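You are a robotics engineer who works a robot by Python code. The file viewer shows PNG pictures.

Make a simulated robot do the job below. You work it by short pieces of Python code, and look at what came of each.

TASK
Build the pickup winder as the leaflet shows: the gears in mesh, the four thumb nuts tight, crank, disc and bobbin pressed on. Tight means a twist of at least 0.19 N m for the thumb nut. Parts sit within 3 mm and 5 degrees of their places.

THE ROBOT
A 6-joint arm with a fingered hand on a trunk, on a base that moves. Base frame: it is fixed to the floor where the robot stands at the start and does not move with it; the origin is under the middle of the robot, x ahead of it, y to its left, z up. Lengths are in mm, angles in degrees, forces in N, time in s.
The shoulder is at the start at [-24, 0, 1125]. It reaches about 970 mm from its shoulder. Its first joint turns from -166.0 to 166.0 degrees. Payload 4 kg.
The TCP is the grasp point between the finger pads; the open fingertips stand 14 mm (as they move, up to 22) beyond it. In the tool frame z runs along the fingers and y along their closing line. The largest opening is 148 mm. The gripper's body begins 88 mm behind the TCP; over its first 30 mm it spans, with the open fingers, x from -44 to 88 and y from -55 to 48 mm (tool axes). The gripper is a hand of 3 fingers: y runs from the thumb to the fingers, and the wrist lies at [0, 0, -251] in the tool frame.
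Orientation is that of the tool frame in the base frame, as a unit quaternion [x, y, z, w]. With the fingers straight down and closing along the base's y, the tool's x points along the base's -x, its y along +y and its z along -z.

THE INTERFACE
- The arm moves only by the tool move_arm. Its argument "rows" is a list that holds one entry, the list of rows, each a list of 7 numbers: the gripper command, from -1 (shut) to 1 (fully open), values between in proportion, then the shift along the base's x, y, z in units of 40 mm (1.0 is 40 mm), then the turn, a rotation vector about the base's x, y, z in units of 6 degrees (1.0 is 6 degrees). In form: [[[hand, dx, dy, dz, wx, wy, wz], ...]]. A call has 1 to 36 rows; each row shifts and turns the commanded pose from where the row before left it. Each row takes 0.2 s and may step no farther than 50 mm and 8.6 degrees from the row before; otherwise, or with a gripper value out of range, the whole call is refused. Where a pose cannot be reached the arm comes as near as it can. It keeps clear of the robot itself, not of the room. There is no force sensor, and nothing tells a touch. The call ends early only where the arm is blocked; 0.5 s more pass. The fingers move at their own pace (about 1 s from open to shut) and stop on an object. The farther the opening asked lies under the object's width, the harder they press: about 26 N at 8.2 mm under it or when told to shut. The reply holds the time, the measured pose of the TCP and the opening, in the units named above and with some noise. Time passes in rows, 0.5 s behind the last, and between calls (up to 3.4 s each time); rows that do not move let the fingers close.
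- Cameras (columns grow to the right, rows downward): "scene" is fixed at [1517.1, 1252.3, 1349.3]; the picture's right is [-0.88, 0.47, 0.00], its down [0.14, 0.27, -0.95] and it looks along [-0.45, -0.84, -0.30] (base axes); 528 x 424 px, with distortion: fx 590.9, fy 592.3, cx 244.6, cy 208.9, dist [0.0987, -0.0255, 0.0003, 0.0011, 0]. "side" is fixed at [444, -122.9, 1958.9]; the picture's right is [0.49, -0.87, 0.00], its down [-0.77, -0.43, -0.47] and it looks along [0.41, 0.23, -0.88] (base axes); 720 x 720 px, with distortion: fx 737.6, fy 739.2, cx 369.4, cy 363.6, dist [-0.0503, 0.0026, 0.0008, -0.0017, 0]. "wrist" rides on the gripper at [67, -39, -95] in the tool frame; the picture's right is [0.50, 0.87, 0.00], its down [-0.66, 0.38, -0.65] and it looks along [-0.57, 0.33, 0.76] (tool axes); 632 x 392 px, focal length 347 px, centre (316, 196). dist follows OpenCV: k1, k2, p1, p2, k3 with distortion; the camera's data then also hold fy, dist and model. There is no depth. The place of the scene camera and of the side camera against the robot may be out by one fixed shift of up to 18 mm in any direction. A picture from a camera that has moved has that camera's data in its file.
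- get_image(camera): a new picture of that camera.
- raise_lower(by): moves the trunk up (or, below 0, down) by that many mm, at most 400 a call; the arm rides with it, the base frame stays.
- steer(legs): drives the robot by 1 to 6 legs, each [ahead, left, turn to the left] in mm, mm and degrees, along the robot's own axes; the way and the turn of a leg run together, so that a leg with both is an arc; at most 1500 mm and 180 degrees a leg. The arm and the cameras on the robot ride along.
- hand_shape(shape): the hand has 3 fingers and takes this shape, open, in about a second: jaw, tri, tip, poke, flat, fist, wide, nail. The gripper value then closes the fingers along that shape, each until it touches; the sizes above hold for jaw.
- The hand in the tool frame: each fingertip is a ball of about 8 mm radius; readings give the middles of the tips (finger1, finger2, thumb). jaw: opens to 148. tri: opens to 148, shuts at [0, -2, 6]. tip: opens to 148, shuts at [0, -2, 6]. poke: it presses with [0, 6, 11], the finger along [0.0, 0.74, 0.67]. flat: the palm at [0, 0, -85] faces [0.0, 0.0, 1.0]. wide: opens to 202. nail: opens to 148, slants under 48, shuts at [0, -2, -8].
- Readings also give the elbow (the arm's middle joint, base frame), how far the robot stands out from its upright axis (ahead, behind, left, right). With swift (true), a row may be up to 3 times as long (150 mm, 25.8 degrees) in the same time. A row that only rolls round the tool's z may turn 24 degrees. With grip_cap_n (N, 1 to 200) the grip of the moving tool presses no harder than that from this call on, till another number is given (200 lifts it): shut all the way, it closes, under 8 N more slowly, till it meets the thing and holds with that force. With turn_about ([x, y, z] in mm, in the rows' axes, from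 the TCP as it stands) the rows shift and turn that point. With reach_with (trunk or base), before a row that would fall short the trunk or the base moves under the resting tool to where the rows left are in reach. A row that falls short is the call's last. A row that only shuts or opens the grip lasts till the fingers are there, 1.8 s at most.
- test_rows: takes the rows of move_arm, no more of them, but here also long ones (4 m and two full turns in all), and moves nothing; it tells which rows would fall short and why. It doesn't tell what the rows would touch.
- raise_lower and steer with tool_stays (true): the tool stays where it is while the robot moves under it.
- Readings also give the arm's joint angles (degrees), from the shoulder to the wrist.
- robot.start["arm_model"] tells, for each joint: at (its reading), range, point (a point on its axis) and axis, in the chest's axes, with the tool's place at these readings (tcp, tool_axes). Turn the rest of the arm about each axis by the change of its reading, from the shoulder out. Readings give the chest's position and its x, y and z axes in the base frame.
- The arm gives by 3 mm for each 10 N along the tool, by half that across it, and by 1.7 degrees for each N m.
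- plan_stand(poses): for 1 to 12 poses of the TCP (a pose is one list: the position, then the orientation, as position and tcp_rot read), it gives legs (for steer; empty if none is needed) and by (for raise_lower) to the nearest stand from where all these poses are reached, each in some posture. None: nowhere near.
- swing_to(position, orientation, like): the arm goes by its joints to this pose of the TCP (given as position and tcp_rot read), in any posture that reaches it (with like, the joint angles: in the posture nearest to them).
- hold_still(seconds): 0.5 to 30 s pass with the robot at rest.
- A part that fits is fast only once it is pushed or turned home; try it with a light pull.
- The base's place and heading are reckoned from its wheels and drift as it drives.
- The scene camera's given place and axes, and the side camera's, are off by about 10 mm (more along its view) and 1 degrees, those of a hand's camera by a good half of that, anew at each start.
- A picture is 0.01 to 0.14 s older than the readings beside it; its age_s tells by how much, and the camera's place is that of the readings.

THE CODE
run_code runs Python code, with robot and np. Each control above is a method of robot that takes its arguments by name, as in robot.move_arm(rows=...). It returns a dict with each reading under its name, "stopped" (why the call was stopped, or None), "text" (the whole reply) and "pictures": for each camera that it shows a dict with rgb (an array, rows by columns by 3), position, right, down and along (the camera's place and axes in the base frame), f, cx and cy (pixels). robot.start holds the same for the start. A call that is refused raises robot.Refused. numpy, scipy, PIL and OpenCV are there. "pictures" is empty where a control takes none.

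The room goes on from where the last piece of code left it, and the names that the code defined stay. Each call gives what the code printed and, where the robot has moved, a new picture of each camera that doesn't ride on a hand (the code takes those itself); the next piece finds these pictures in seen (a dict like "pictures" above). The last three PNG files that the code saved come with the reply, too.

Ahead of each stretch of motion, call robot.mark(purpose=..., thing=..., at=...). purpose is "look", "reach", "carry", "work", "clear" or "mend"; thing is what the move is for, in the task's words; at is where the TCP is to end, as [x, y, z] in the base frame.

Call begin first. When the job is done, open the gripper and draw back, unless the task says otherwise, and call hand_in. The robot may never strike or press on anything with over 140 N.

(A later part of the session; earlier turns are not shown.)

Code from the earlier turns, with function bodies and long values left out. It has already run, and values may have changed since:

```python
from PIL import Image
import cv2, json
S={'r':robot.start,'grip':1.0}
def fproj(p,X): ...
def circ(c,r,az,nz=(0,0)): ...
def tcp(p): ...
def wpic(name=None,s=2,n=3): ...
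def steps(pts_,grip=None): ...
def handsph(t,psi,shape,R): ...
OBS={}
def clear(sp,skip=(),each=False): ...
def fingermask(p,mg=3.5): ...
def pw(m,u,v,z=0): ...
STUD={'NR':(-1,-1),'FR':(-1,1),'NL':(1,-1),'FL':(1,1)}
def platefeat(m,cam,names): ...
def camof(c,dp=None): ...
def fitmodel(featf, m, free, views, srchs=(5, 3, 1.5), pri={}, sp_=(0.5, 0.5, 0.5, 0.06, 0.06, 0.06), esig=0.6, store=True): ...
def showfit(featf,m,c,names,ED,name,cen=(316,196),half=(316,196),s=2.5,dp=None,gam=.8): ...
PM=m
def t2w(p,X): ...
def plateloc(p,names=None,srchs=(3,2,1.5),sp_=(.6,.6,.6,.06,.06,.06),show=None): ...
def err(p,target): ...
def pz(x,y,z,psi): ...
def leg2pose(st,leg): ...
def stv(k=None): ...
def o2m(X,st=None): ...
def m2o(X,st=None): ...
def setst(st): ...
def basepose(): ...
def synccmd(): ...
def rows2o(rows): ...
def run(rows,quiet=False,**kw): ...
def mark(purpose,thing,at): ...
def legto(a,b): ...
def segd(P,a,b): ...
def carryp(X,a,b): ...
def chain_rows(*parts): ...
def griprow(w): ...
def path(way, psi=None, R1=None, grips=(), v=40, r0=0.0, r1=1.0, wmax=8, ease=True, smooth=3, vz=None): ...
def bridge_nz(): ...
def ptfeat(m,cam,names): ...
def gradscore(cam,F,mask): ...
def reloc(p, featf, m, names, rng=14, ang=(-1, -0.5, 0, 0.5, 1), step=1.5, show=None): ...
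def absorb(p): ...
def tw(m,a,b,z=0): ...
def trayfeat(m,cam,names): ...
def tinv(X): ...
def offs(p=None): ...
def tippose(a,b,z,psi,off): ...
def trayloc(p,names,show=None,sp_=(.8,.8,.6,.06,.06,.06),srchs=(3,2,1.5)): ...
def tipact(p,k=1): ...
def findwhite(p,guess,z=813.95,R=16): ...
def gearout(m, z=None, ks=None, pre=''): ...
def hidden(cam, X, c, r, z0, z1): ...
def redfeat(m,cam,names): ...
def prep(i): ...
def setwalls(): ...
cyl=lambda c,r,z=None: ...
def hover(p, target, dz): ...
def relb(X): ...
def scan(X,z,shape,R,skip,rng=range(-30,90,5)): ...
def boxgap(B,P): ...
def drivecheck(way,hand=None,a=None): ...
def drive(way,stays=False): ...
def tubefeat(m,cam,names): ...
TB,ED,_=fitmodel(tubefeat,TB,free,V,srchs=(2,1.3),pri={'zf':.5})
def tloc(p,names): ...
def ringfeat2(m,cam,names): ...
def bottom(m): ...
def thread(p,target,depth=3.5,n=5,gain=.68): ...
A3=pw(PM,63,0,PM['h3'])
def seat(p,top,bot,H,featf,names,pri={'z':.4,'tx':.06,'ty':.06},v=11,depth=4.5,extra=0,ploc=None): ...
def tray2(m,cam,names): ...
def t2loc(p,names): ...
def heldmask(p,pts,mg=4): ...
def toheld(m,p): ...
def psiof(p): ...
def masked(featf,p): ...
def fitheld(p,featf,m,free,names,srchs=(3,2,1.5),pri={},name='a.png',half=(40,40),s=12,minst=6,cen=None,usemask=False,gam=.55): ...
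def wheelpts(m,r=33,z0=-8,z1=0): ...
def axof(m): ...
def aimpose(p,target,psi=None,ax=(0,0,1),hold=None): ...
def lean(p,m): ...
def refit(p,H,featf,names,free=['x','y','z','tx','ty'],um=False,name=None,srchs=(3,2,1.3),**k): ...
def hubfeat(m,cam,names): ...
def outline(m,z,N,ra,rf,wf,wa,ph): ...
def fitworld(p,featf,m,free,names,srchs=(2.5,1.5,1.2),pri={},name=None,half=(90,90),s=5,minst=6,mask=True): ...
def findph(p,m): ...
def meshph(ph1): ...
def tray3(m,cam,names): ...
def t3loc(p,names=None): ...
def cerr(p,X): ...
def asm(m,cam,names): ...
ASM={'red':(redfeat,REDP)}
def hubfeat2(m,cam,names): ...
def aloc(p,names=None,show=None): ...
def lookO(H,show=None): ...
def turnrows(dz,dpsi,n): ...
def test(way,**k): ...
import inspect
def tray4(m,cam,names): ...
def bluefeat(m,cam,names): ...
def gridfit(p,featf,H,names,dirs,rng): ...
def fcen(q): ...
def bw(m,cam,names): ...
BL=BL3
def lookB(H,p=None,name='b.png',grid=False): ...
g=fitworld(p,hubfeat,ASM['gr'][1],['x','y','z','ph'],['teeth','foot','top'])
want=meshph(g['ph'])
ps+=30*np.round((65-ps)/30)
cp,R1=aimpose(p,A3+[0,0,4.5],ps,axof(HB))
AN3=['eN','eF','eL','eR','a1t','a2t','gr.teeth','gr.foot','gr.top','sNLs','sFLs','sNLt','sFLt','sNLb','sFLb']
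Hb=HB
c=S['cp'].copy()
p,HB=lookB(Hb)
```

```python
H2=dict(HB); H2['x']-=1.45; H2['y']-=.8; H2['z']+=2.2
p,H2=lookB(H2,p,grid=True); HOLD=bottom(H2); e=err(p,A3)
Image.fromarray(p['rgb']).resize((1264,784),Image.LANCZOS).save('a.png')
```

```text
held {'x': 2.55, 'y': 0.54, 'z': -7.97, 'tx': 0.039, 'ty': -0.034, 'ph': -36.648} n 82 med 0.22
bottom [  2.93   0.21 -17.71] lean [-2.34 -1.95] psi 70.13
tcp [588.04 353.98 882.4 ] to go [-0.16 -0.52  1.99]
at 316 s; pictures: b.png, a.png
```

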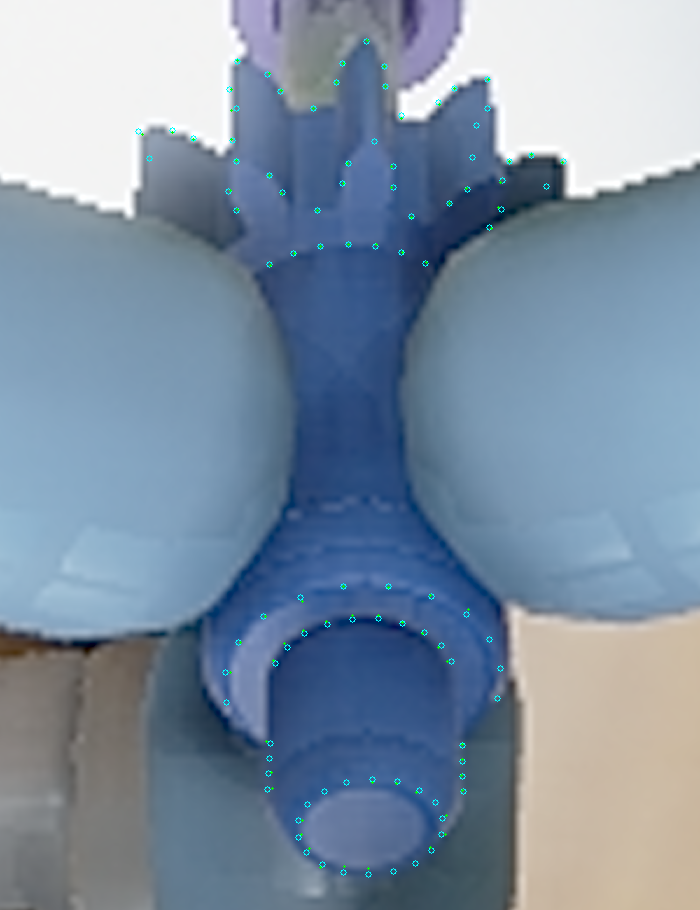

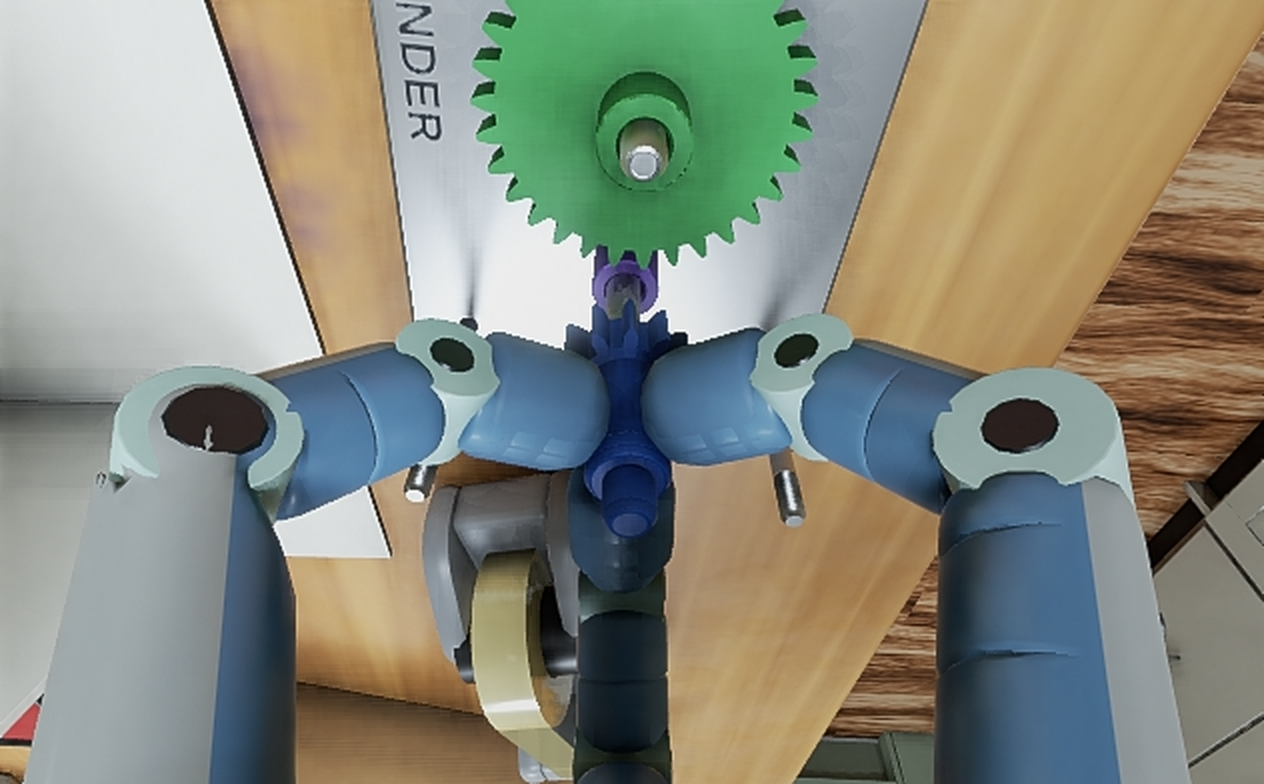

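```python
HB=H2; c=S['cp'].copy()
rows=steps([c+[.7,.3,-1.],c+[.8,.3,-3.5],c+[.8,.3,-7],c+[.8,.3,-11],c+[.8,.3,-14.5],c+[.8,.3,-16.5]]); rows[2][6]=1.5/6
run(rows)
p,HB=lookB(HB,grid=True); HOLD=bottom(HB); aloc(p,AN3); e=err(p,[A3[0],A3[1],838.2]); print('phase',(HB['ph']+psiof(p))%30,want,'off',offs(p))
Image.fromarray(p['rgb']).resize((1264,784),Image.LANCZOS).save('a.png')
```

```text
t 317.7 pos [608.7, 351.4, 864.3] yaw/tilt [70.78  0.53  0.24] w 11.7 j [5.3, 52.7, 0.0, 63.7, 1.5, 55.8, -111.9] base [204.3, -127.2, 55.1]  
pic 122 tcp [588.55 354.62 865.19] cmd [588.87 353.92 865.22]
held {'x': 2.85, 'y': 0.781, 'z': -7.955, 'tx': 0.034, 'ty': -0.022, 'ph': -37.713} n 81 med 0.26
bottom [  3.18   0.57 -17.7 ] lean [-1.51 -1.99] psi 71.68
122 n 223 med 0.37 dp [ 0.53 -0.33 -0.03  0.03 -0.02  0.06]
tcp [589.02 354.32 865.2 ] to go [-0.79 -1.25 -9.33]
phase 4.024131435199685 5.256217428970558 off [ 0.15  0.4  -0.02]
at 318 s; pictures: scene, side, b.png, a.png
```

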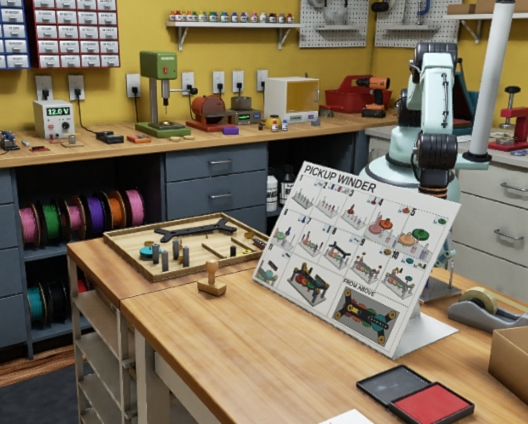

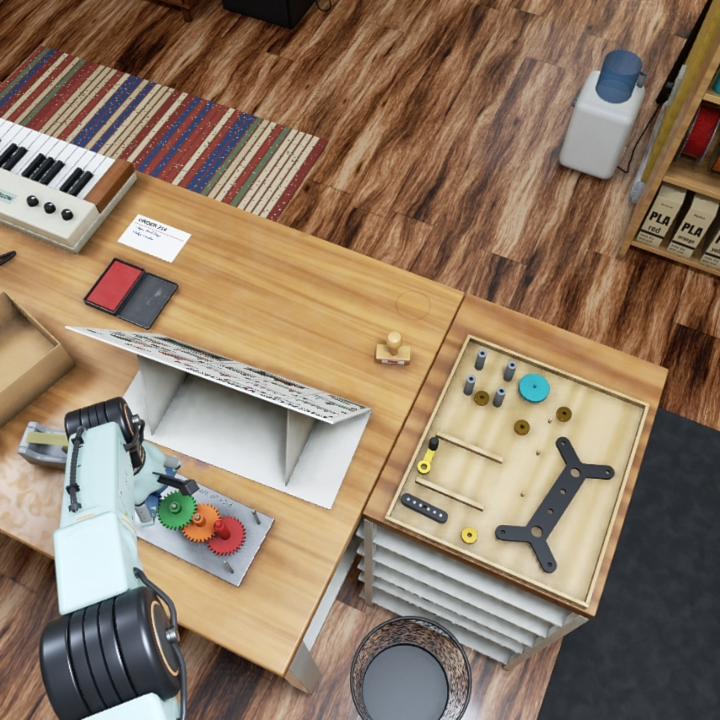

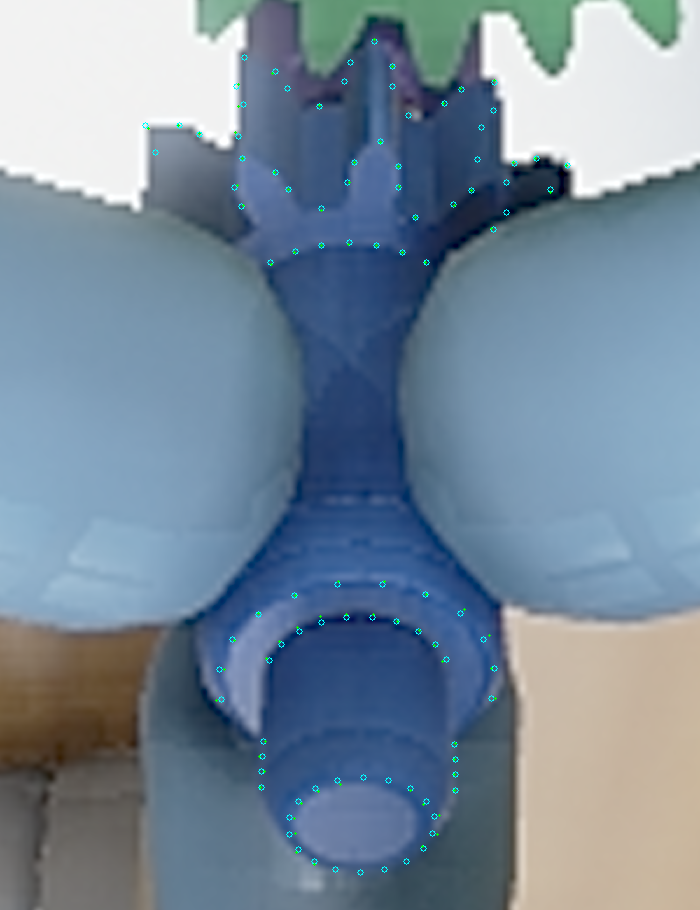

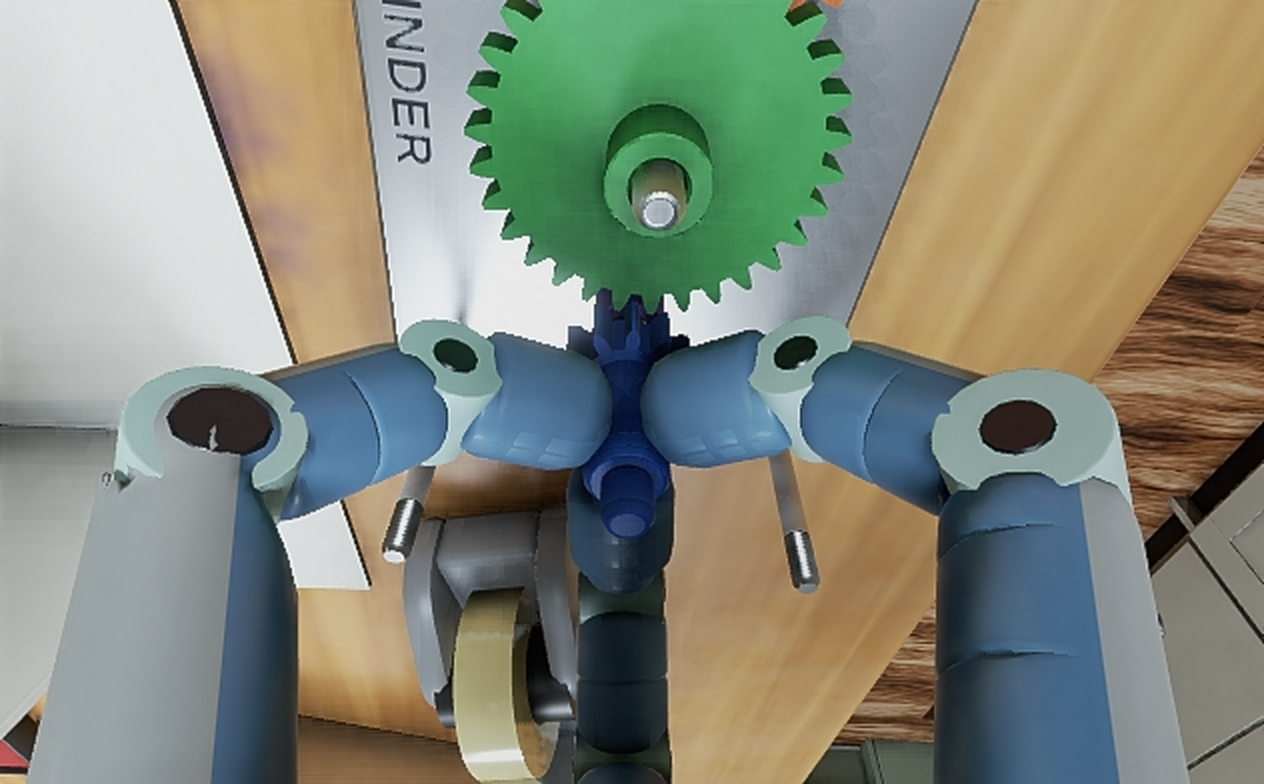

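```python
c=S['cp'].copy()
run(steps([c+[0,0,-d] for d in(2,4.5,7,9,10.3)]))
p,HB=lookB(HB,grid=True); HOLD=bottom(HB); aloc(p,AN3); e=err(p,[A3[0],A3[1],838.2]); print('phase',(HB['ph']+psiof(p))%30,want,'off',offs(p))
Image.fromarray(p['rgb']).resize((1264,784),Image.LANCZOS).save('a.png')
```

```text
t 319.0 pos [609.6, 352.4, 856.0] yaw/tilt [70.78  0.37  0.27] w 11.7 j [5.3, 53.6, 0.0, 63.5, 1.5, 55.2, -111.8] base [204.3, -127.2, 55.1]  
pic 123 tcp [588.53 355.18 856.61] cmd [588.87 353.92 854.92]
held {'x': 2.636, 'y': 0.967, 'z': -7.843, 'tx': 0.014, 'ty': -0.005, 'ph': -37.095} n 66 med 0.19
bottom [  2.77   0.92 -17.59] lean [-0.21 -1.13] psi 71.62
123 n 210 med 0.38 dp [ 0.68 -0.73 -0.21  0.03 -0.04  0.06]
tcp [589.19 354.5  856.43] to go [-0.51 -1.13 -0.67]
phase 4.582503451989787 5.256217428970558 off [0.32 0.58 1.51]
at 319 s; pictures: scene, side, b.png, a.png
```

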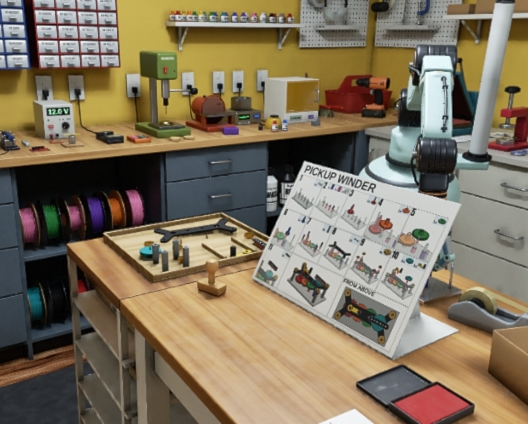

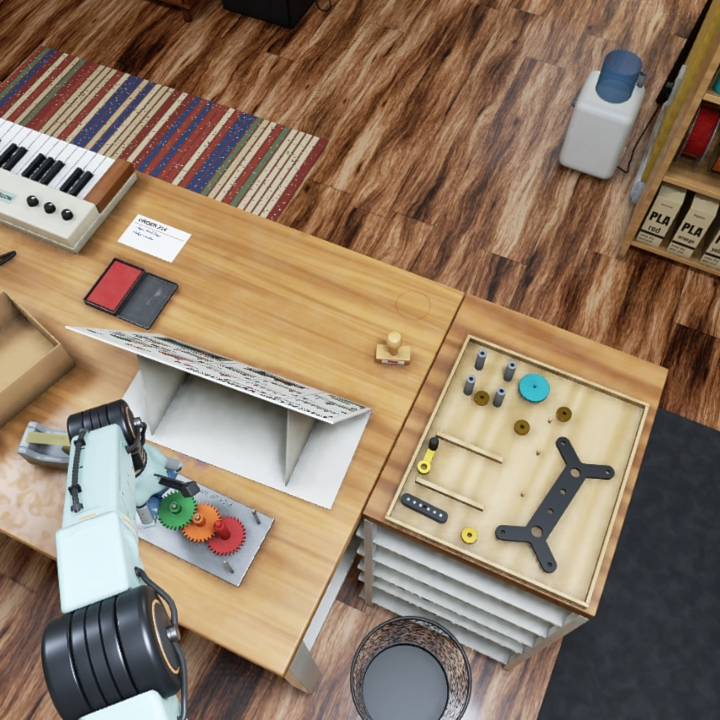

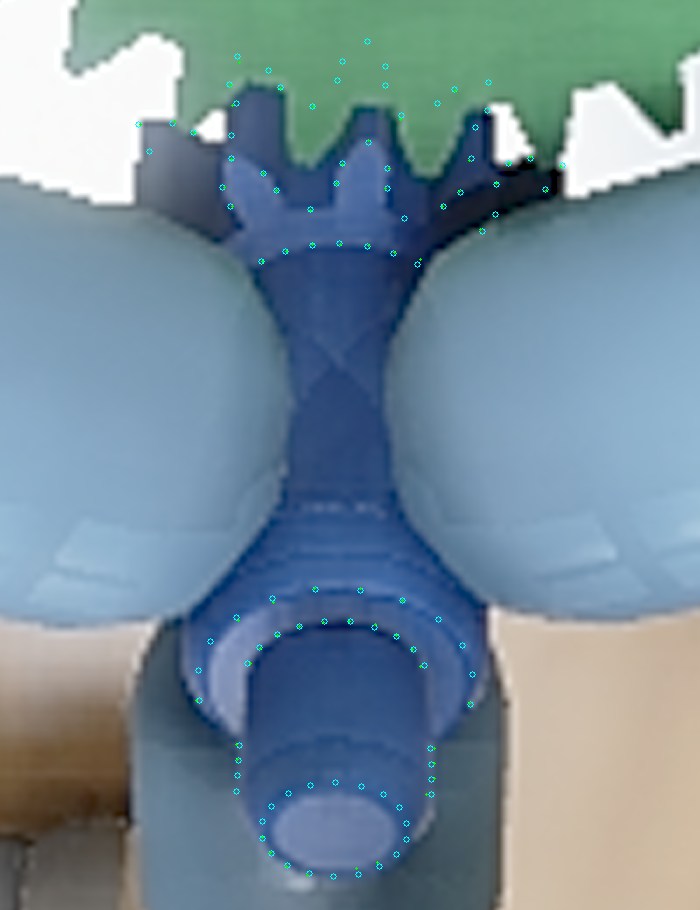

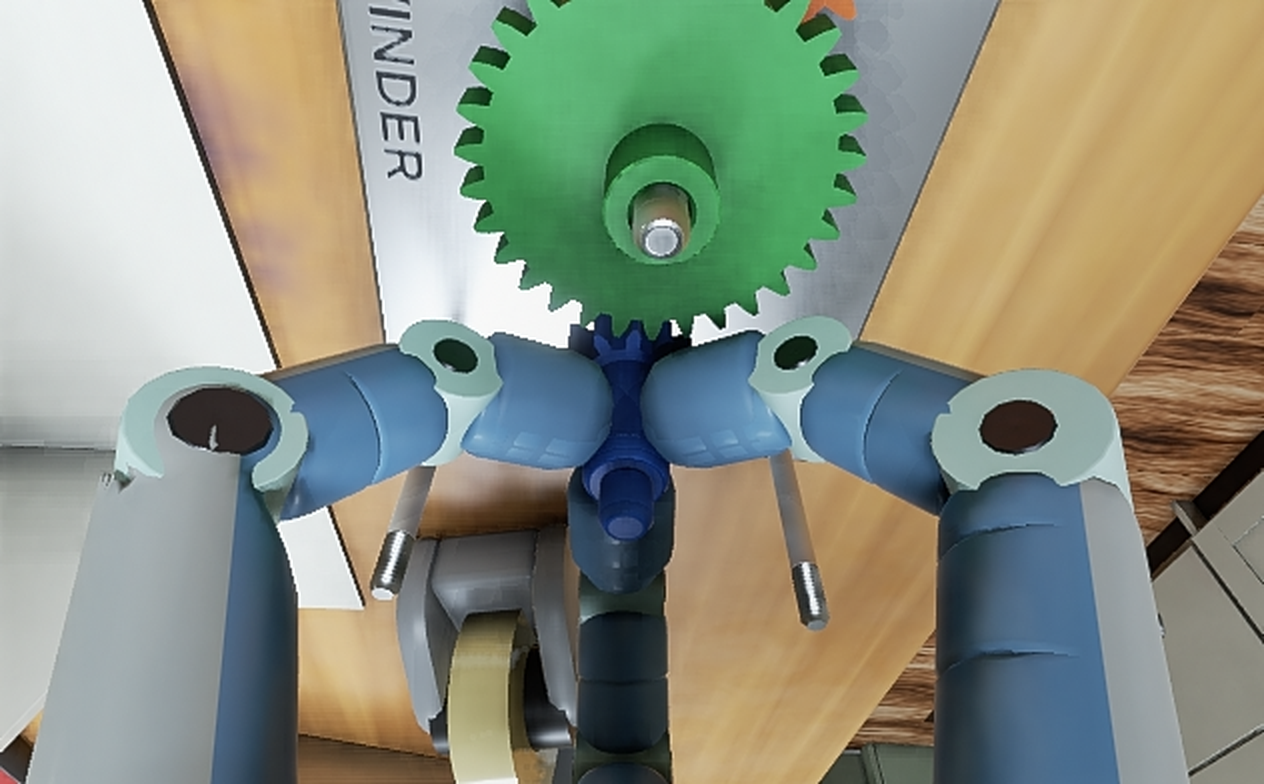

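```python
mark('clear','blue gear',[580,320,935])
run(griprow(23)); p1=wpic('a.png')
c=S['cp'].copy(); run(path([c+[0,0,22],c+[0,-2,44],[585,335,925]],v=22)); p=wpic('b.png')
```

```text
t 320.0 pos [609.0, 351.7, 854.5] yaw/tilt [70.78  0.37  0.27] w 21.7 j [5.3, 53.7, 0.0, 63.8, 1.5, 54.9, -111.9] base [204.3, -127.2, 55.1]  
pic 124 tcp [587.97 354.07 854.22] cmd [588.87 353.92 854.92]
t 321.5 pos [604.4, 333.3, 924.0] yaw/tilt [70.78  0.37  0.27] w 22.7 j [6.2, 45.0, 0.0, 69.1, 1.6, 58.3, -112.7] base [204.3, -127.2, 55.1]  
pic 125 tcp [584.3  335.64 923.29] cmd [585. 335. 925.]
at 321 s; pictures: scene, side, a.png, b.png
```

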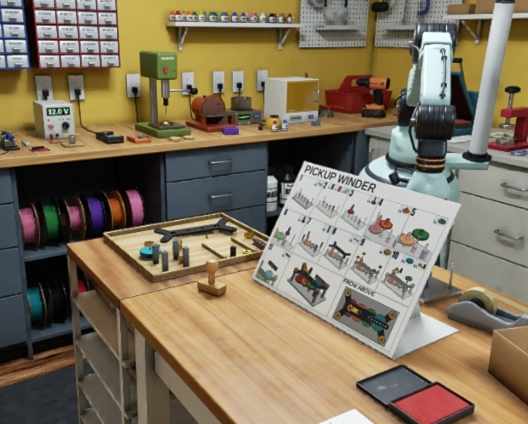

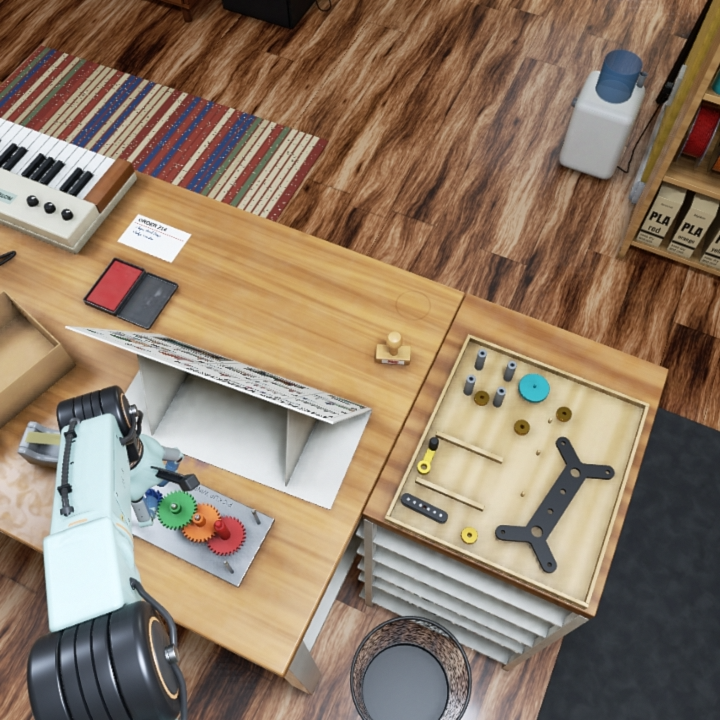

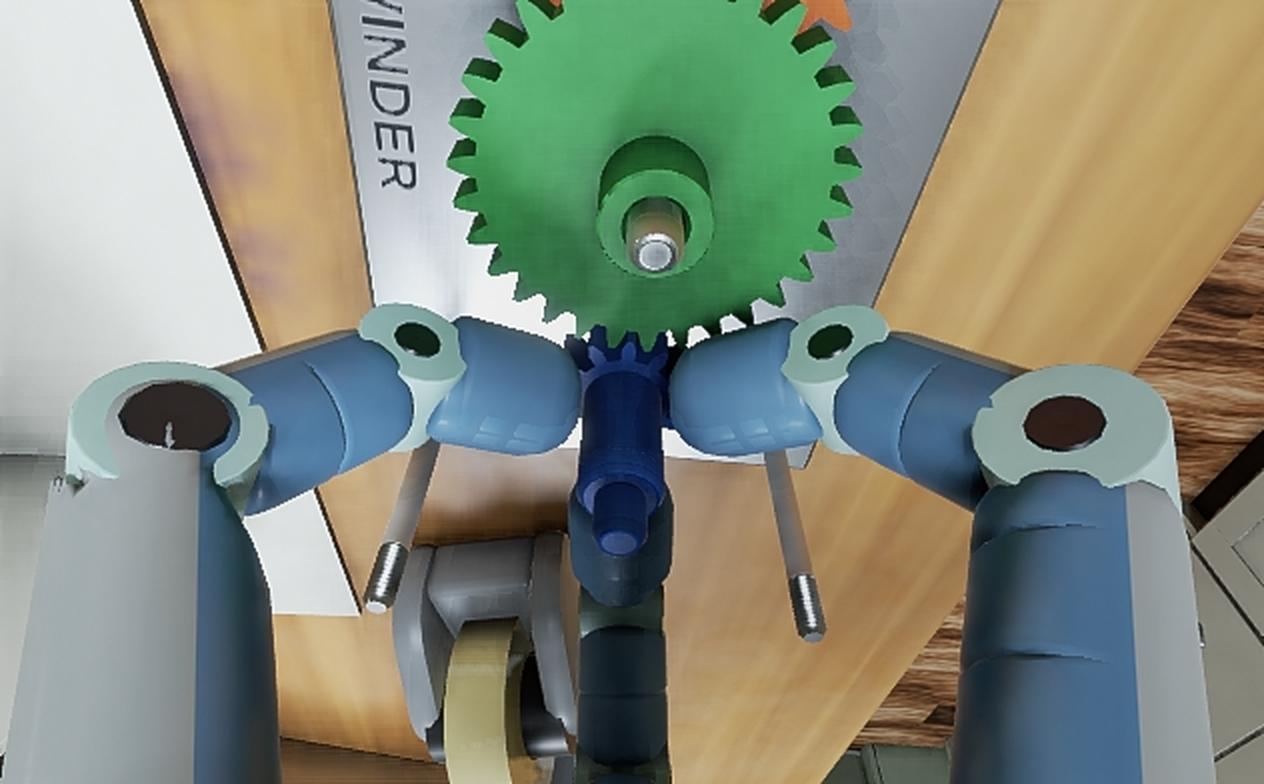

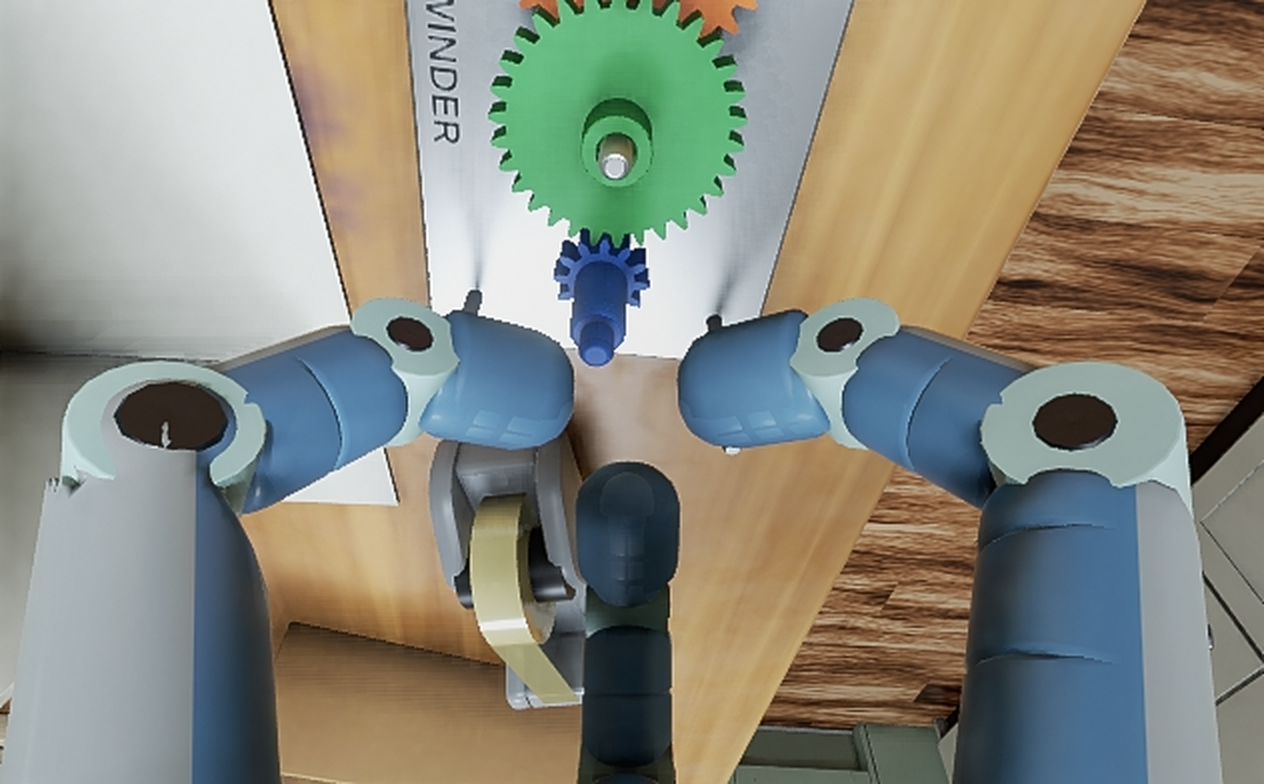

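```python
def aw(m,cam,names):
    F={}
    for n in names:
        if n.startswith('B.'):
            mm=dict(BL,x=m['bx'],y=m['by'],z=m['bz'],ph=m['bph'],ph0=4.6,az0=280.,tx=m['btx'],ty=m['bty']); F[n]=(bluefeat if n[2:] not in('teeth','shaft') else redfeat)(mm,cam,[n[2:]])[n[2:]]
        elif n.startswith('G.'): F[n]=hubfeat(dict(ASM['gr'][1],x=m['gx'],y=m['gy'],z=m['gz'],ph=m['gph']),cam,[n[2:]])[n[2:]]
        else: F.update(platefeat(PM,cam,[n]))
    return F
g=ASM['gr'][1]; m=dict(bx=A3[0],by=A3[1]+.8,bz=848.5,bph=4.6,btx=0.,bty=0.,gx=g['x'],gy=g['y'],gz=g['z'],gph=g['ph'])
PL=['eN','eF','eL','eR','a2t','sNLs','sFLs','sNLt','sFLt','sNLb','sFLb']; GG=['G.teeth','G.foot','G.top']; BB=['B.'+n for n in['tt','foot','pinfoot','topc','sh','pin','shaft']]
for q in(p1,p): aloc(q,AN3)
for q in(p1,p): q['mask']=fingermask(q)
u=fproj(camof(p1['id']),np.vstack([circ((A3[0],A3[1]+1,z),6,np.arange(0,360,20.)) for z in(850,883)])); mk=np.zeros((392,632),np.uint8); cv2.fillConvexPoly(mk,cv2.convexHull(u.astype(np.int32)),1); p1['mask']=p1['mask']&~(cv2.dilate(mk,np.ones((5,5),np.uint8))>0)
V={118:PL[:5]+GG,119:PL+GG,122:PL+GG,124:PL+GG+BB,125:PL+GG+BB+['B.teeth']}
m,ED,_=fitmodel(aw,m,list(m),V,srchs=(2.5,1.5,1.2),pri={'btx':.01,'bty':.01},sp_=(.9,.9,.6,.06,.06,.06)); print({k:round(float(v),3) for k,v in m.items()})
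showfit(aw,m,124,V[124],ED[124],'a.png',s=2.2); showfit(aw,m,125,V[125],ED[125],'b.png',s=2.2)
```

```text
124 n 243 med 0.39 dp [ 0.59 -0.72 -0.05  0.   -0.03  0.11]
125 n 263 med 0.27 dp [ 0.72 -0.4   0.24 -0.03  0.05  0.03]
118 n 260 med 0.19 dp [-0.67 -0.18  0.07  0.01 -0.03  0.02]
119 n 229 med 0.22 dp [ 0.12 -0.71  0.22 -0.01 -0.01  0.02]
122 n 234 med 0.27 dp [ 0.19 -0.52  0.09  0.05 -0.03  0.1 ]
124 n 320 med 0.21 dp [ 0.29 -0.95  0.21  0.01 -0.02  0.11]
125 n 417 med 0.21 dp [ 0.12 -0.51  0.28 -0.03 -0.04  0.03]
{'bx': 588.647, 'by': 356.999, 'bz': 848.503, 'bph': 4.869, 'btx': 0.007, 'bty': -0.003, 'gx': 591.801, 'gy': 314.826, 'gz': 846.158, 'gph': 16.482}
at 321 s; pictures: a.png, b.png
```

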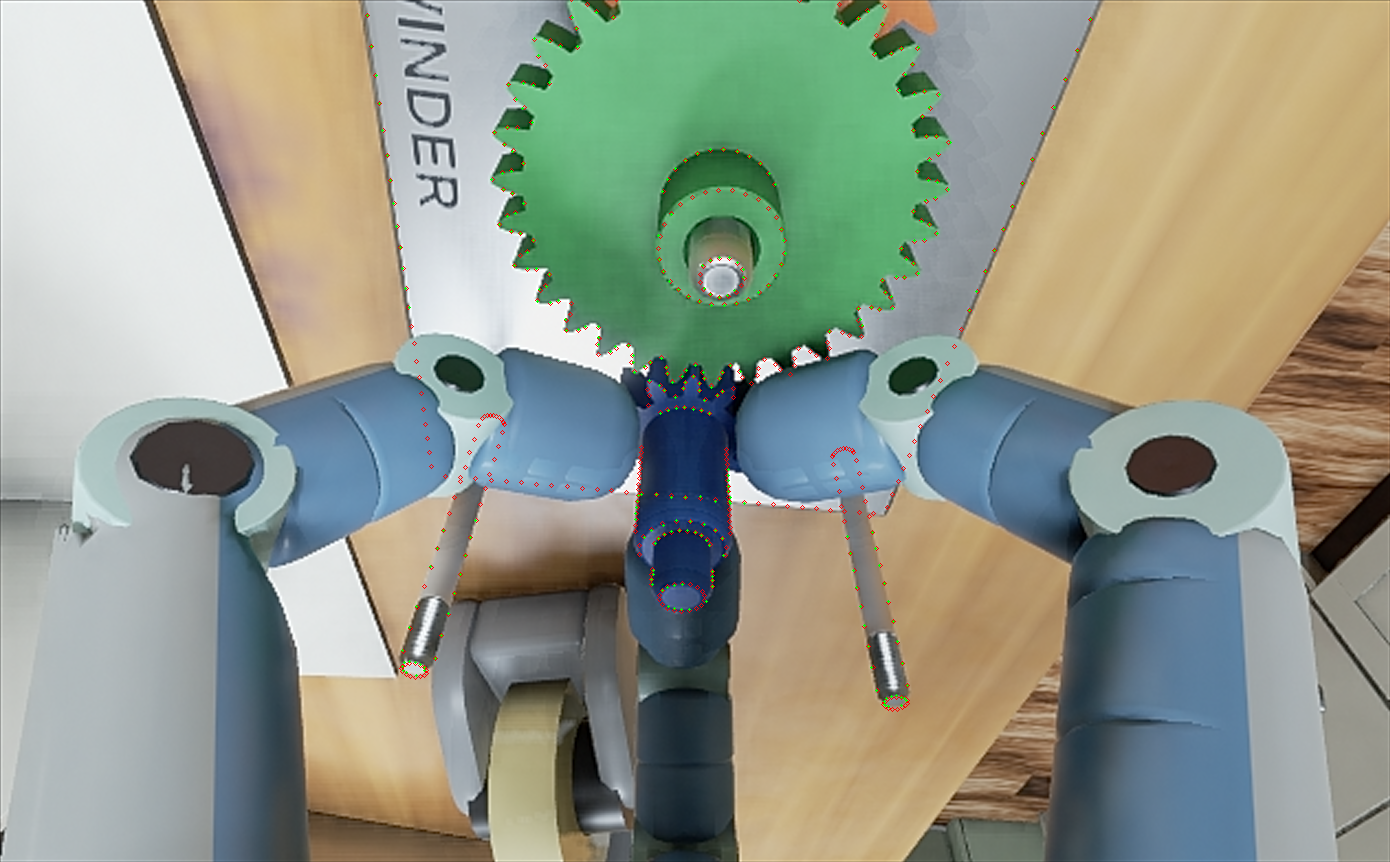

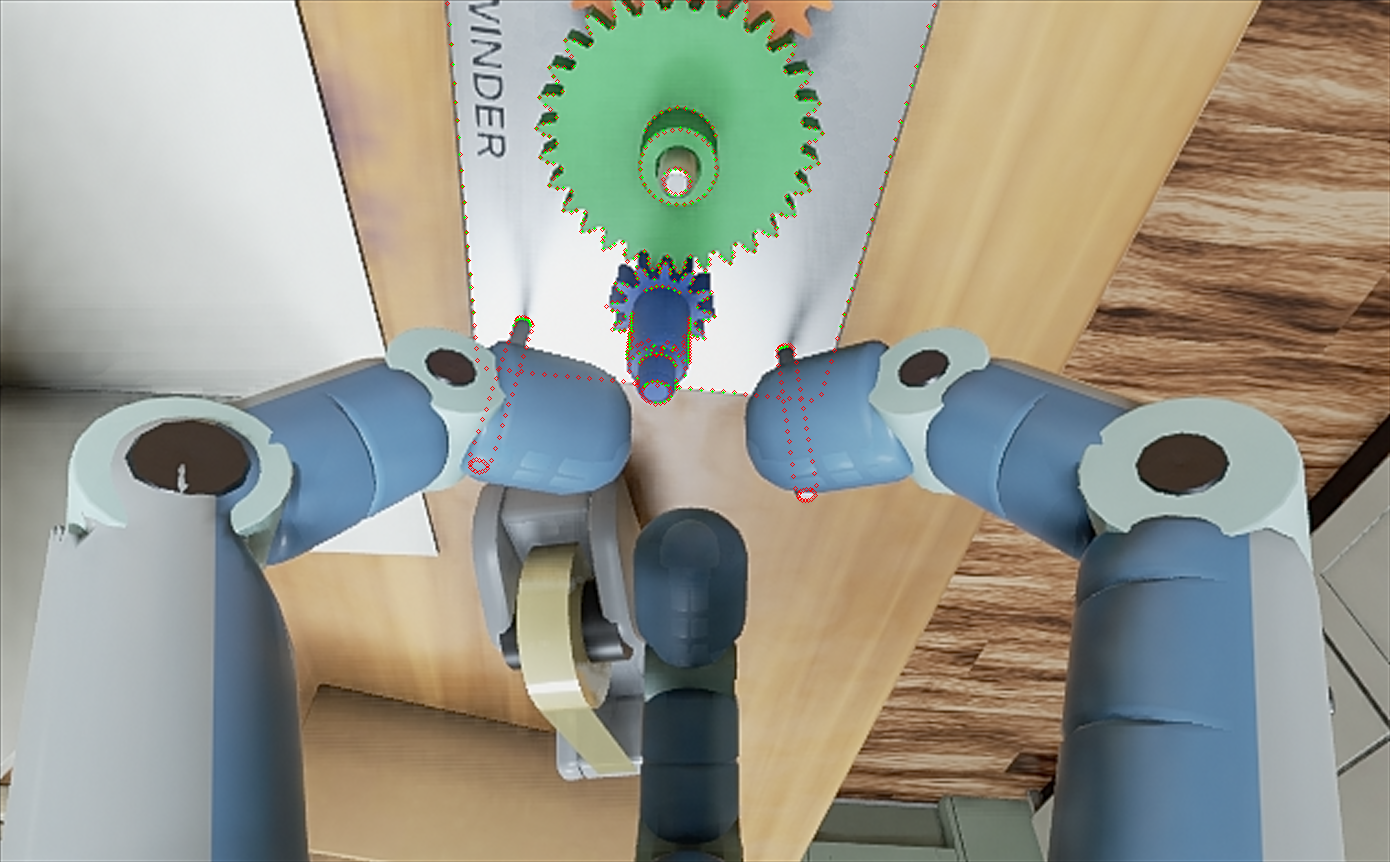

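```python
ASM['gr'][1].update(x=m['gx'],y=m['gy'],z=m['gz'],ph=m['gph'])
BLP=dict(BL,x=m['bx'],y=m['by'],z=m['bz'],ph=m['bph'],tx=0.,ty=0.); ASM['bl']=(redfeat,BLP)
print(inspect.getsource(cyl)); print(OBS['redP'],OBS['orP'])
OBS['grP']=[cyl((m['gx'],m['gy']),32,846.2)[0],cyl((m['gx'],m['gy']),8.3,859.3)[0]] if isinstance(cyl((0,0),1,1),list) else None
OBS['blP']=cyl((m['bx'],m['by']),14,848.5)+cyl((m['bx'],m['by']),7.3,873.7)+cyl((m['bx'],m['by']),4.5,882.4)
ST={k:pw(PM,STUD[k][0]*PM['su'],STUD[k][1]*PM['sv'])+[0,0,PM['hs']] for k in STUD}; print(ST)
PX={k:np.array([TB[k+'x'],TB[k+'y'],TB[k+'z']]) for k in'abcd'}
def best(X,z,skip,R=20,rng=range(-60,60,10)): print({ps:round(float(clear(handsph([X[0],X[1],z],ps,'nail',R),skip)),1) for ps in rng})
for k in'dbca': print(k,end=' '); best(PX[k],838,('post '+k,),rng=range(0,120,10))
for k in ST: print(k,end=' '); best(ST[k],843,('s'+k,),rng=range(-20,100,10))
drivecheck([(335,-565,70),(940,-610,93)])
```

```text
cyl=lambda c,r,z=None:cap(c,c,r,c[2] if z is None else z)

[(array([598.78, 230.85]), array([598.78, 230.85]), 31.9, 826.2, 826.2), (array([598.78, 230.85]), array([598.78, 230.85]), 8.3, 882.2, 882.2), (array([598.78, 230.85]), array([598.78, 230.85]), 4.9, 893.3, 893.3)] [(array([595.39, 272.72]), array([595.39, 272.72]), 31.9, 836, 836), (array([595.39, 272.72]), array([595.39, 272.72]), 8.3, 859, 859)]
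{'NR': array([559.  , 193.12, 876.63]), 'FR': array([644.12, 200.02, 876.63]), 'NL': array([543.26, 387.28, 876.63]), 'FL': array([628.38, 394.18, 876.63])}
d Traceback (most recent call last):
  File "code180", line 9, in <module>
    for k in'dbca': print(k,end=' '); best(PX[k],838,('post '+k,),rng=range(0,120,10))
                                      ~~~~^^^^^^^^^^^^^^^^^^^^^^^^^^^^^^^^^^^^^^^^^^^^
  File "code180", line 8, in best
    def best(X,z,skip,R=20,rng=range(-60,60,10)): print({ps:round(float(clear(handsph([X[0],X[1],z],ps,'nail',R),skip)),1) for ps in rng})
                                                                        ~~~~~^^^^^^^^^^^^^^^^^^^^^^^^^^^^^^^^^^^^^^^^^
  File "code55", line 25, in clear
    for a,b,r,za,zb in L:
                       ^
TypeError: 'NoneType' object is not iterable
at 321 s; pictures: none, as the robot has not moved
```

```python
G_=np.array([m['gx'],m['gy']]); B_=np.array([m['bx'],m['by']])
OBS['grP']=[cyl(G_,32,846.2),cyl(G_,8.3,859.3)]; OBS['blP']=[cyl(B_,14,848.5),cyl(B_,7.3,873.7),cyl(B_,4.5,882.4)]
for k in'dbca': print(k,end=' '); best(PX[k],838,('post '+k,),rng=range(0,120,10))
for k in ST: print(k,end=' '); best(ST[k],843,('s'+k,),rng=range(-20,100,10))
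drivecheck([(335,-565,70),(940,-610,93)])
```

```text
d {0: 5.7, 10: 12.7, 20: 13.2, 30: 14.5, 40: 7.5, 50: 0.7, 60: -3.3, 70: -3.7, 80: -0.3, 90: -4.5, 100: -4.8, 110: -0.6}
b {0: 13.4, 10: 6.3, 20: -0.3, 30: -4.5, 40: -4.8, 50: -0.8, 60: -3.9, 70: -3.9, 80: 0.0, 90: 6.6, 100: 13.6, 110: 13.3}
c {0: -3.4, 10: -3.7, 20: -0.4, 30: 6.1, 40: 13.2, 50: 13.4, 60: 13.7, 70: 6.7, 80: 0.0, 90: -3.8, 100: -3.8, 110: 0.0}
a {0: -3.9, 10: -3.9, 20: -0.0, 30: -3.8, 40: -3.8, 50: 0.0, 60: 6.7, 70: 13.7, 80: 13.1, 90: 13.5, 100: 6.5, 110: 0.0}
NR {-20: 12.0, -10: 3.6, 0: -5.4, 10: -12.7, 20: -11.5, 30: -2.6, 40: 6.2, 50: 14.4, 60: 18.3, 70: 19.9, 80: 18.5, 90: 13.9}
FR {-20: -3.3, -10: -11.5, 0: -12.3, 10: -4.7, 20: 4.2, 30: 12.5, 40: 14.1, 50: 19.0, 60: 19.8, 70: 18.2, 80: 13.8, 90: 5.6}
NL {-20: 14.1, -10: 19.0, 0: 18.8, 10: 14.0, 20: 10.7, 30: 5.6, 40: -1.8, 50: -10.1, 60: -11.0, 70: -4.1, 80: 4.4, 90: 9.7}
FL {-20: 5.8, -10: 11.1, 0: 14.5, 10: 19.4, 20: 18.5, 30: 13.9, 40: 9.3, 50: 4.0, 60: -4.7, 70: -11.5, 80: -9.7, 90: -1.4}
legs [[-323.0, -327.0, 14.0], [45.0, -609.0, 23.0]] box gaps bin/cart/table [[-58, 91, 89], [106, 35, 369]] round cart 293 | hand-leaflet 146 hand ends [974.  -1. 925.] min y -622
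at 321 s; pictures: none, as the robot has not moved
```

```python
mark('reach','post',[PX['b'][0],PX['b'][1],838])
drive([(335,-565,70),(940,-610,93)])
p=wpic('a.png')
```

```text
legs [[-323.0, -327.0, 14.0], [45.0, -609.0, 23.0]] box gaps bin/cart/table [[-58, 91, 89], [106, 35, 369]] round cart 293 | hand-leaflet 146 hand ends [974.  -1. 925.] min y -622
t 330.1 pos [973.5, 1.6, 924.3] yaw/tilt [108.8    0.17   0.44] w 22.7 j [6.2, 45.0, 0.0, 69.0, 1.6, 58.4, -112.7] base [940.1, -608.6, 92.6]  
base [ 932.92 -600.84   93.41] cp [957.67   9.77 924.3 ] psi cmd [109.62  -0.11   0.52]
pic 126 tcp [957.72   9.78 924.05] cmd [957.67   9.77 924.3 ]
at 330 s; pictures: scene, side, a.png
```

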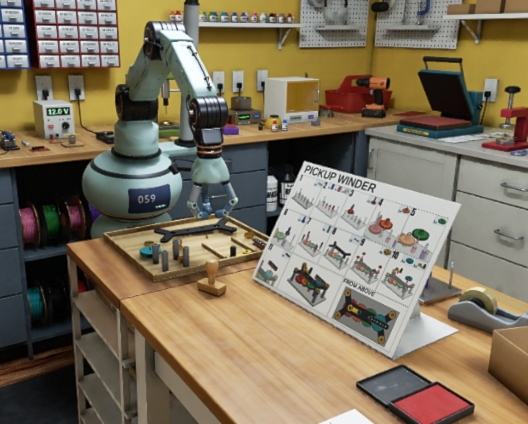

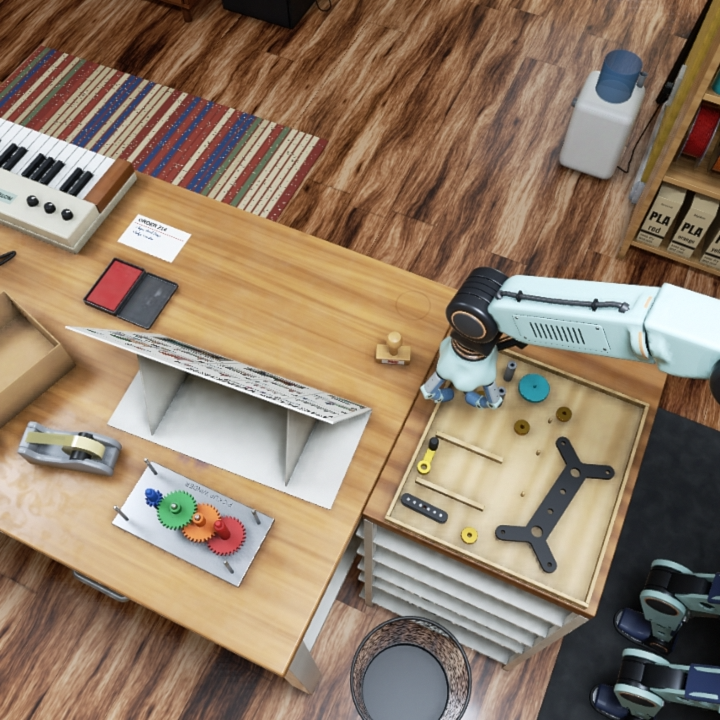

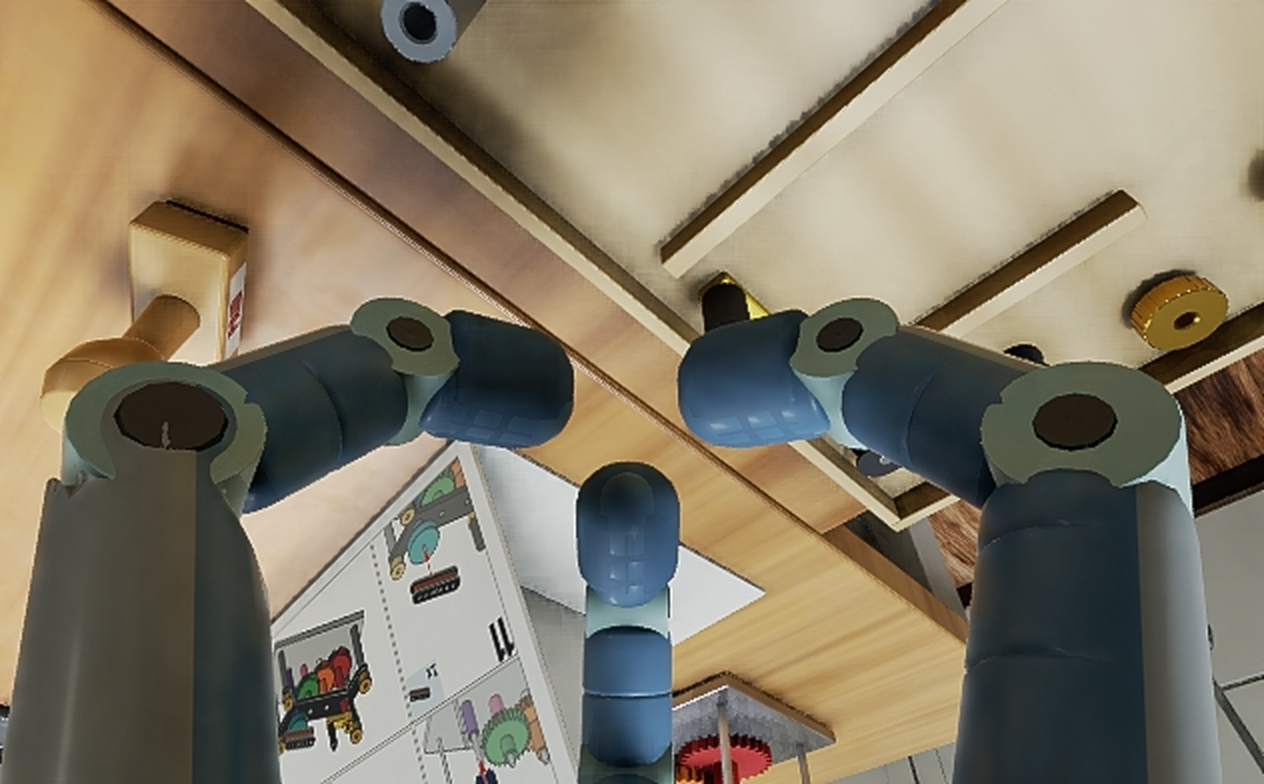

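```python
reloc(p,tray3,{},['iL','oL','iN','oN','c:o','c:i','c:s','nut1'],rng=14,show='a.png'); S['cp']=tcp(p)[0]
im=Image.fromarray(p['rgb']).crop((125,210,295,392)).rotate(180).resize((170*7,182*7),Image.LANCZOS); im.save('b.png')
```

```text
126 n 163 med 0.20 dp [-0.76  0.18 -0.53  0.08 -0.03  0.14]
126 n 157 med 0.18 dp [ 0.    0.   -0.52  0.07 -0.03 -0.  ]
st [-15.66   3.3    0.96] base [ 934.57 -602.88   93.56] tcp [957.89   7.92 923.58] cmd [957.79   7.79 924.3 ]
at 330 s; pictures: a.png, b.png
```

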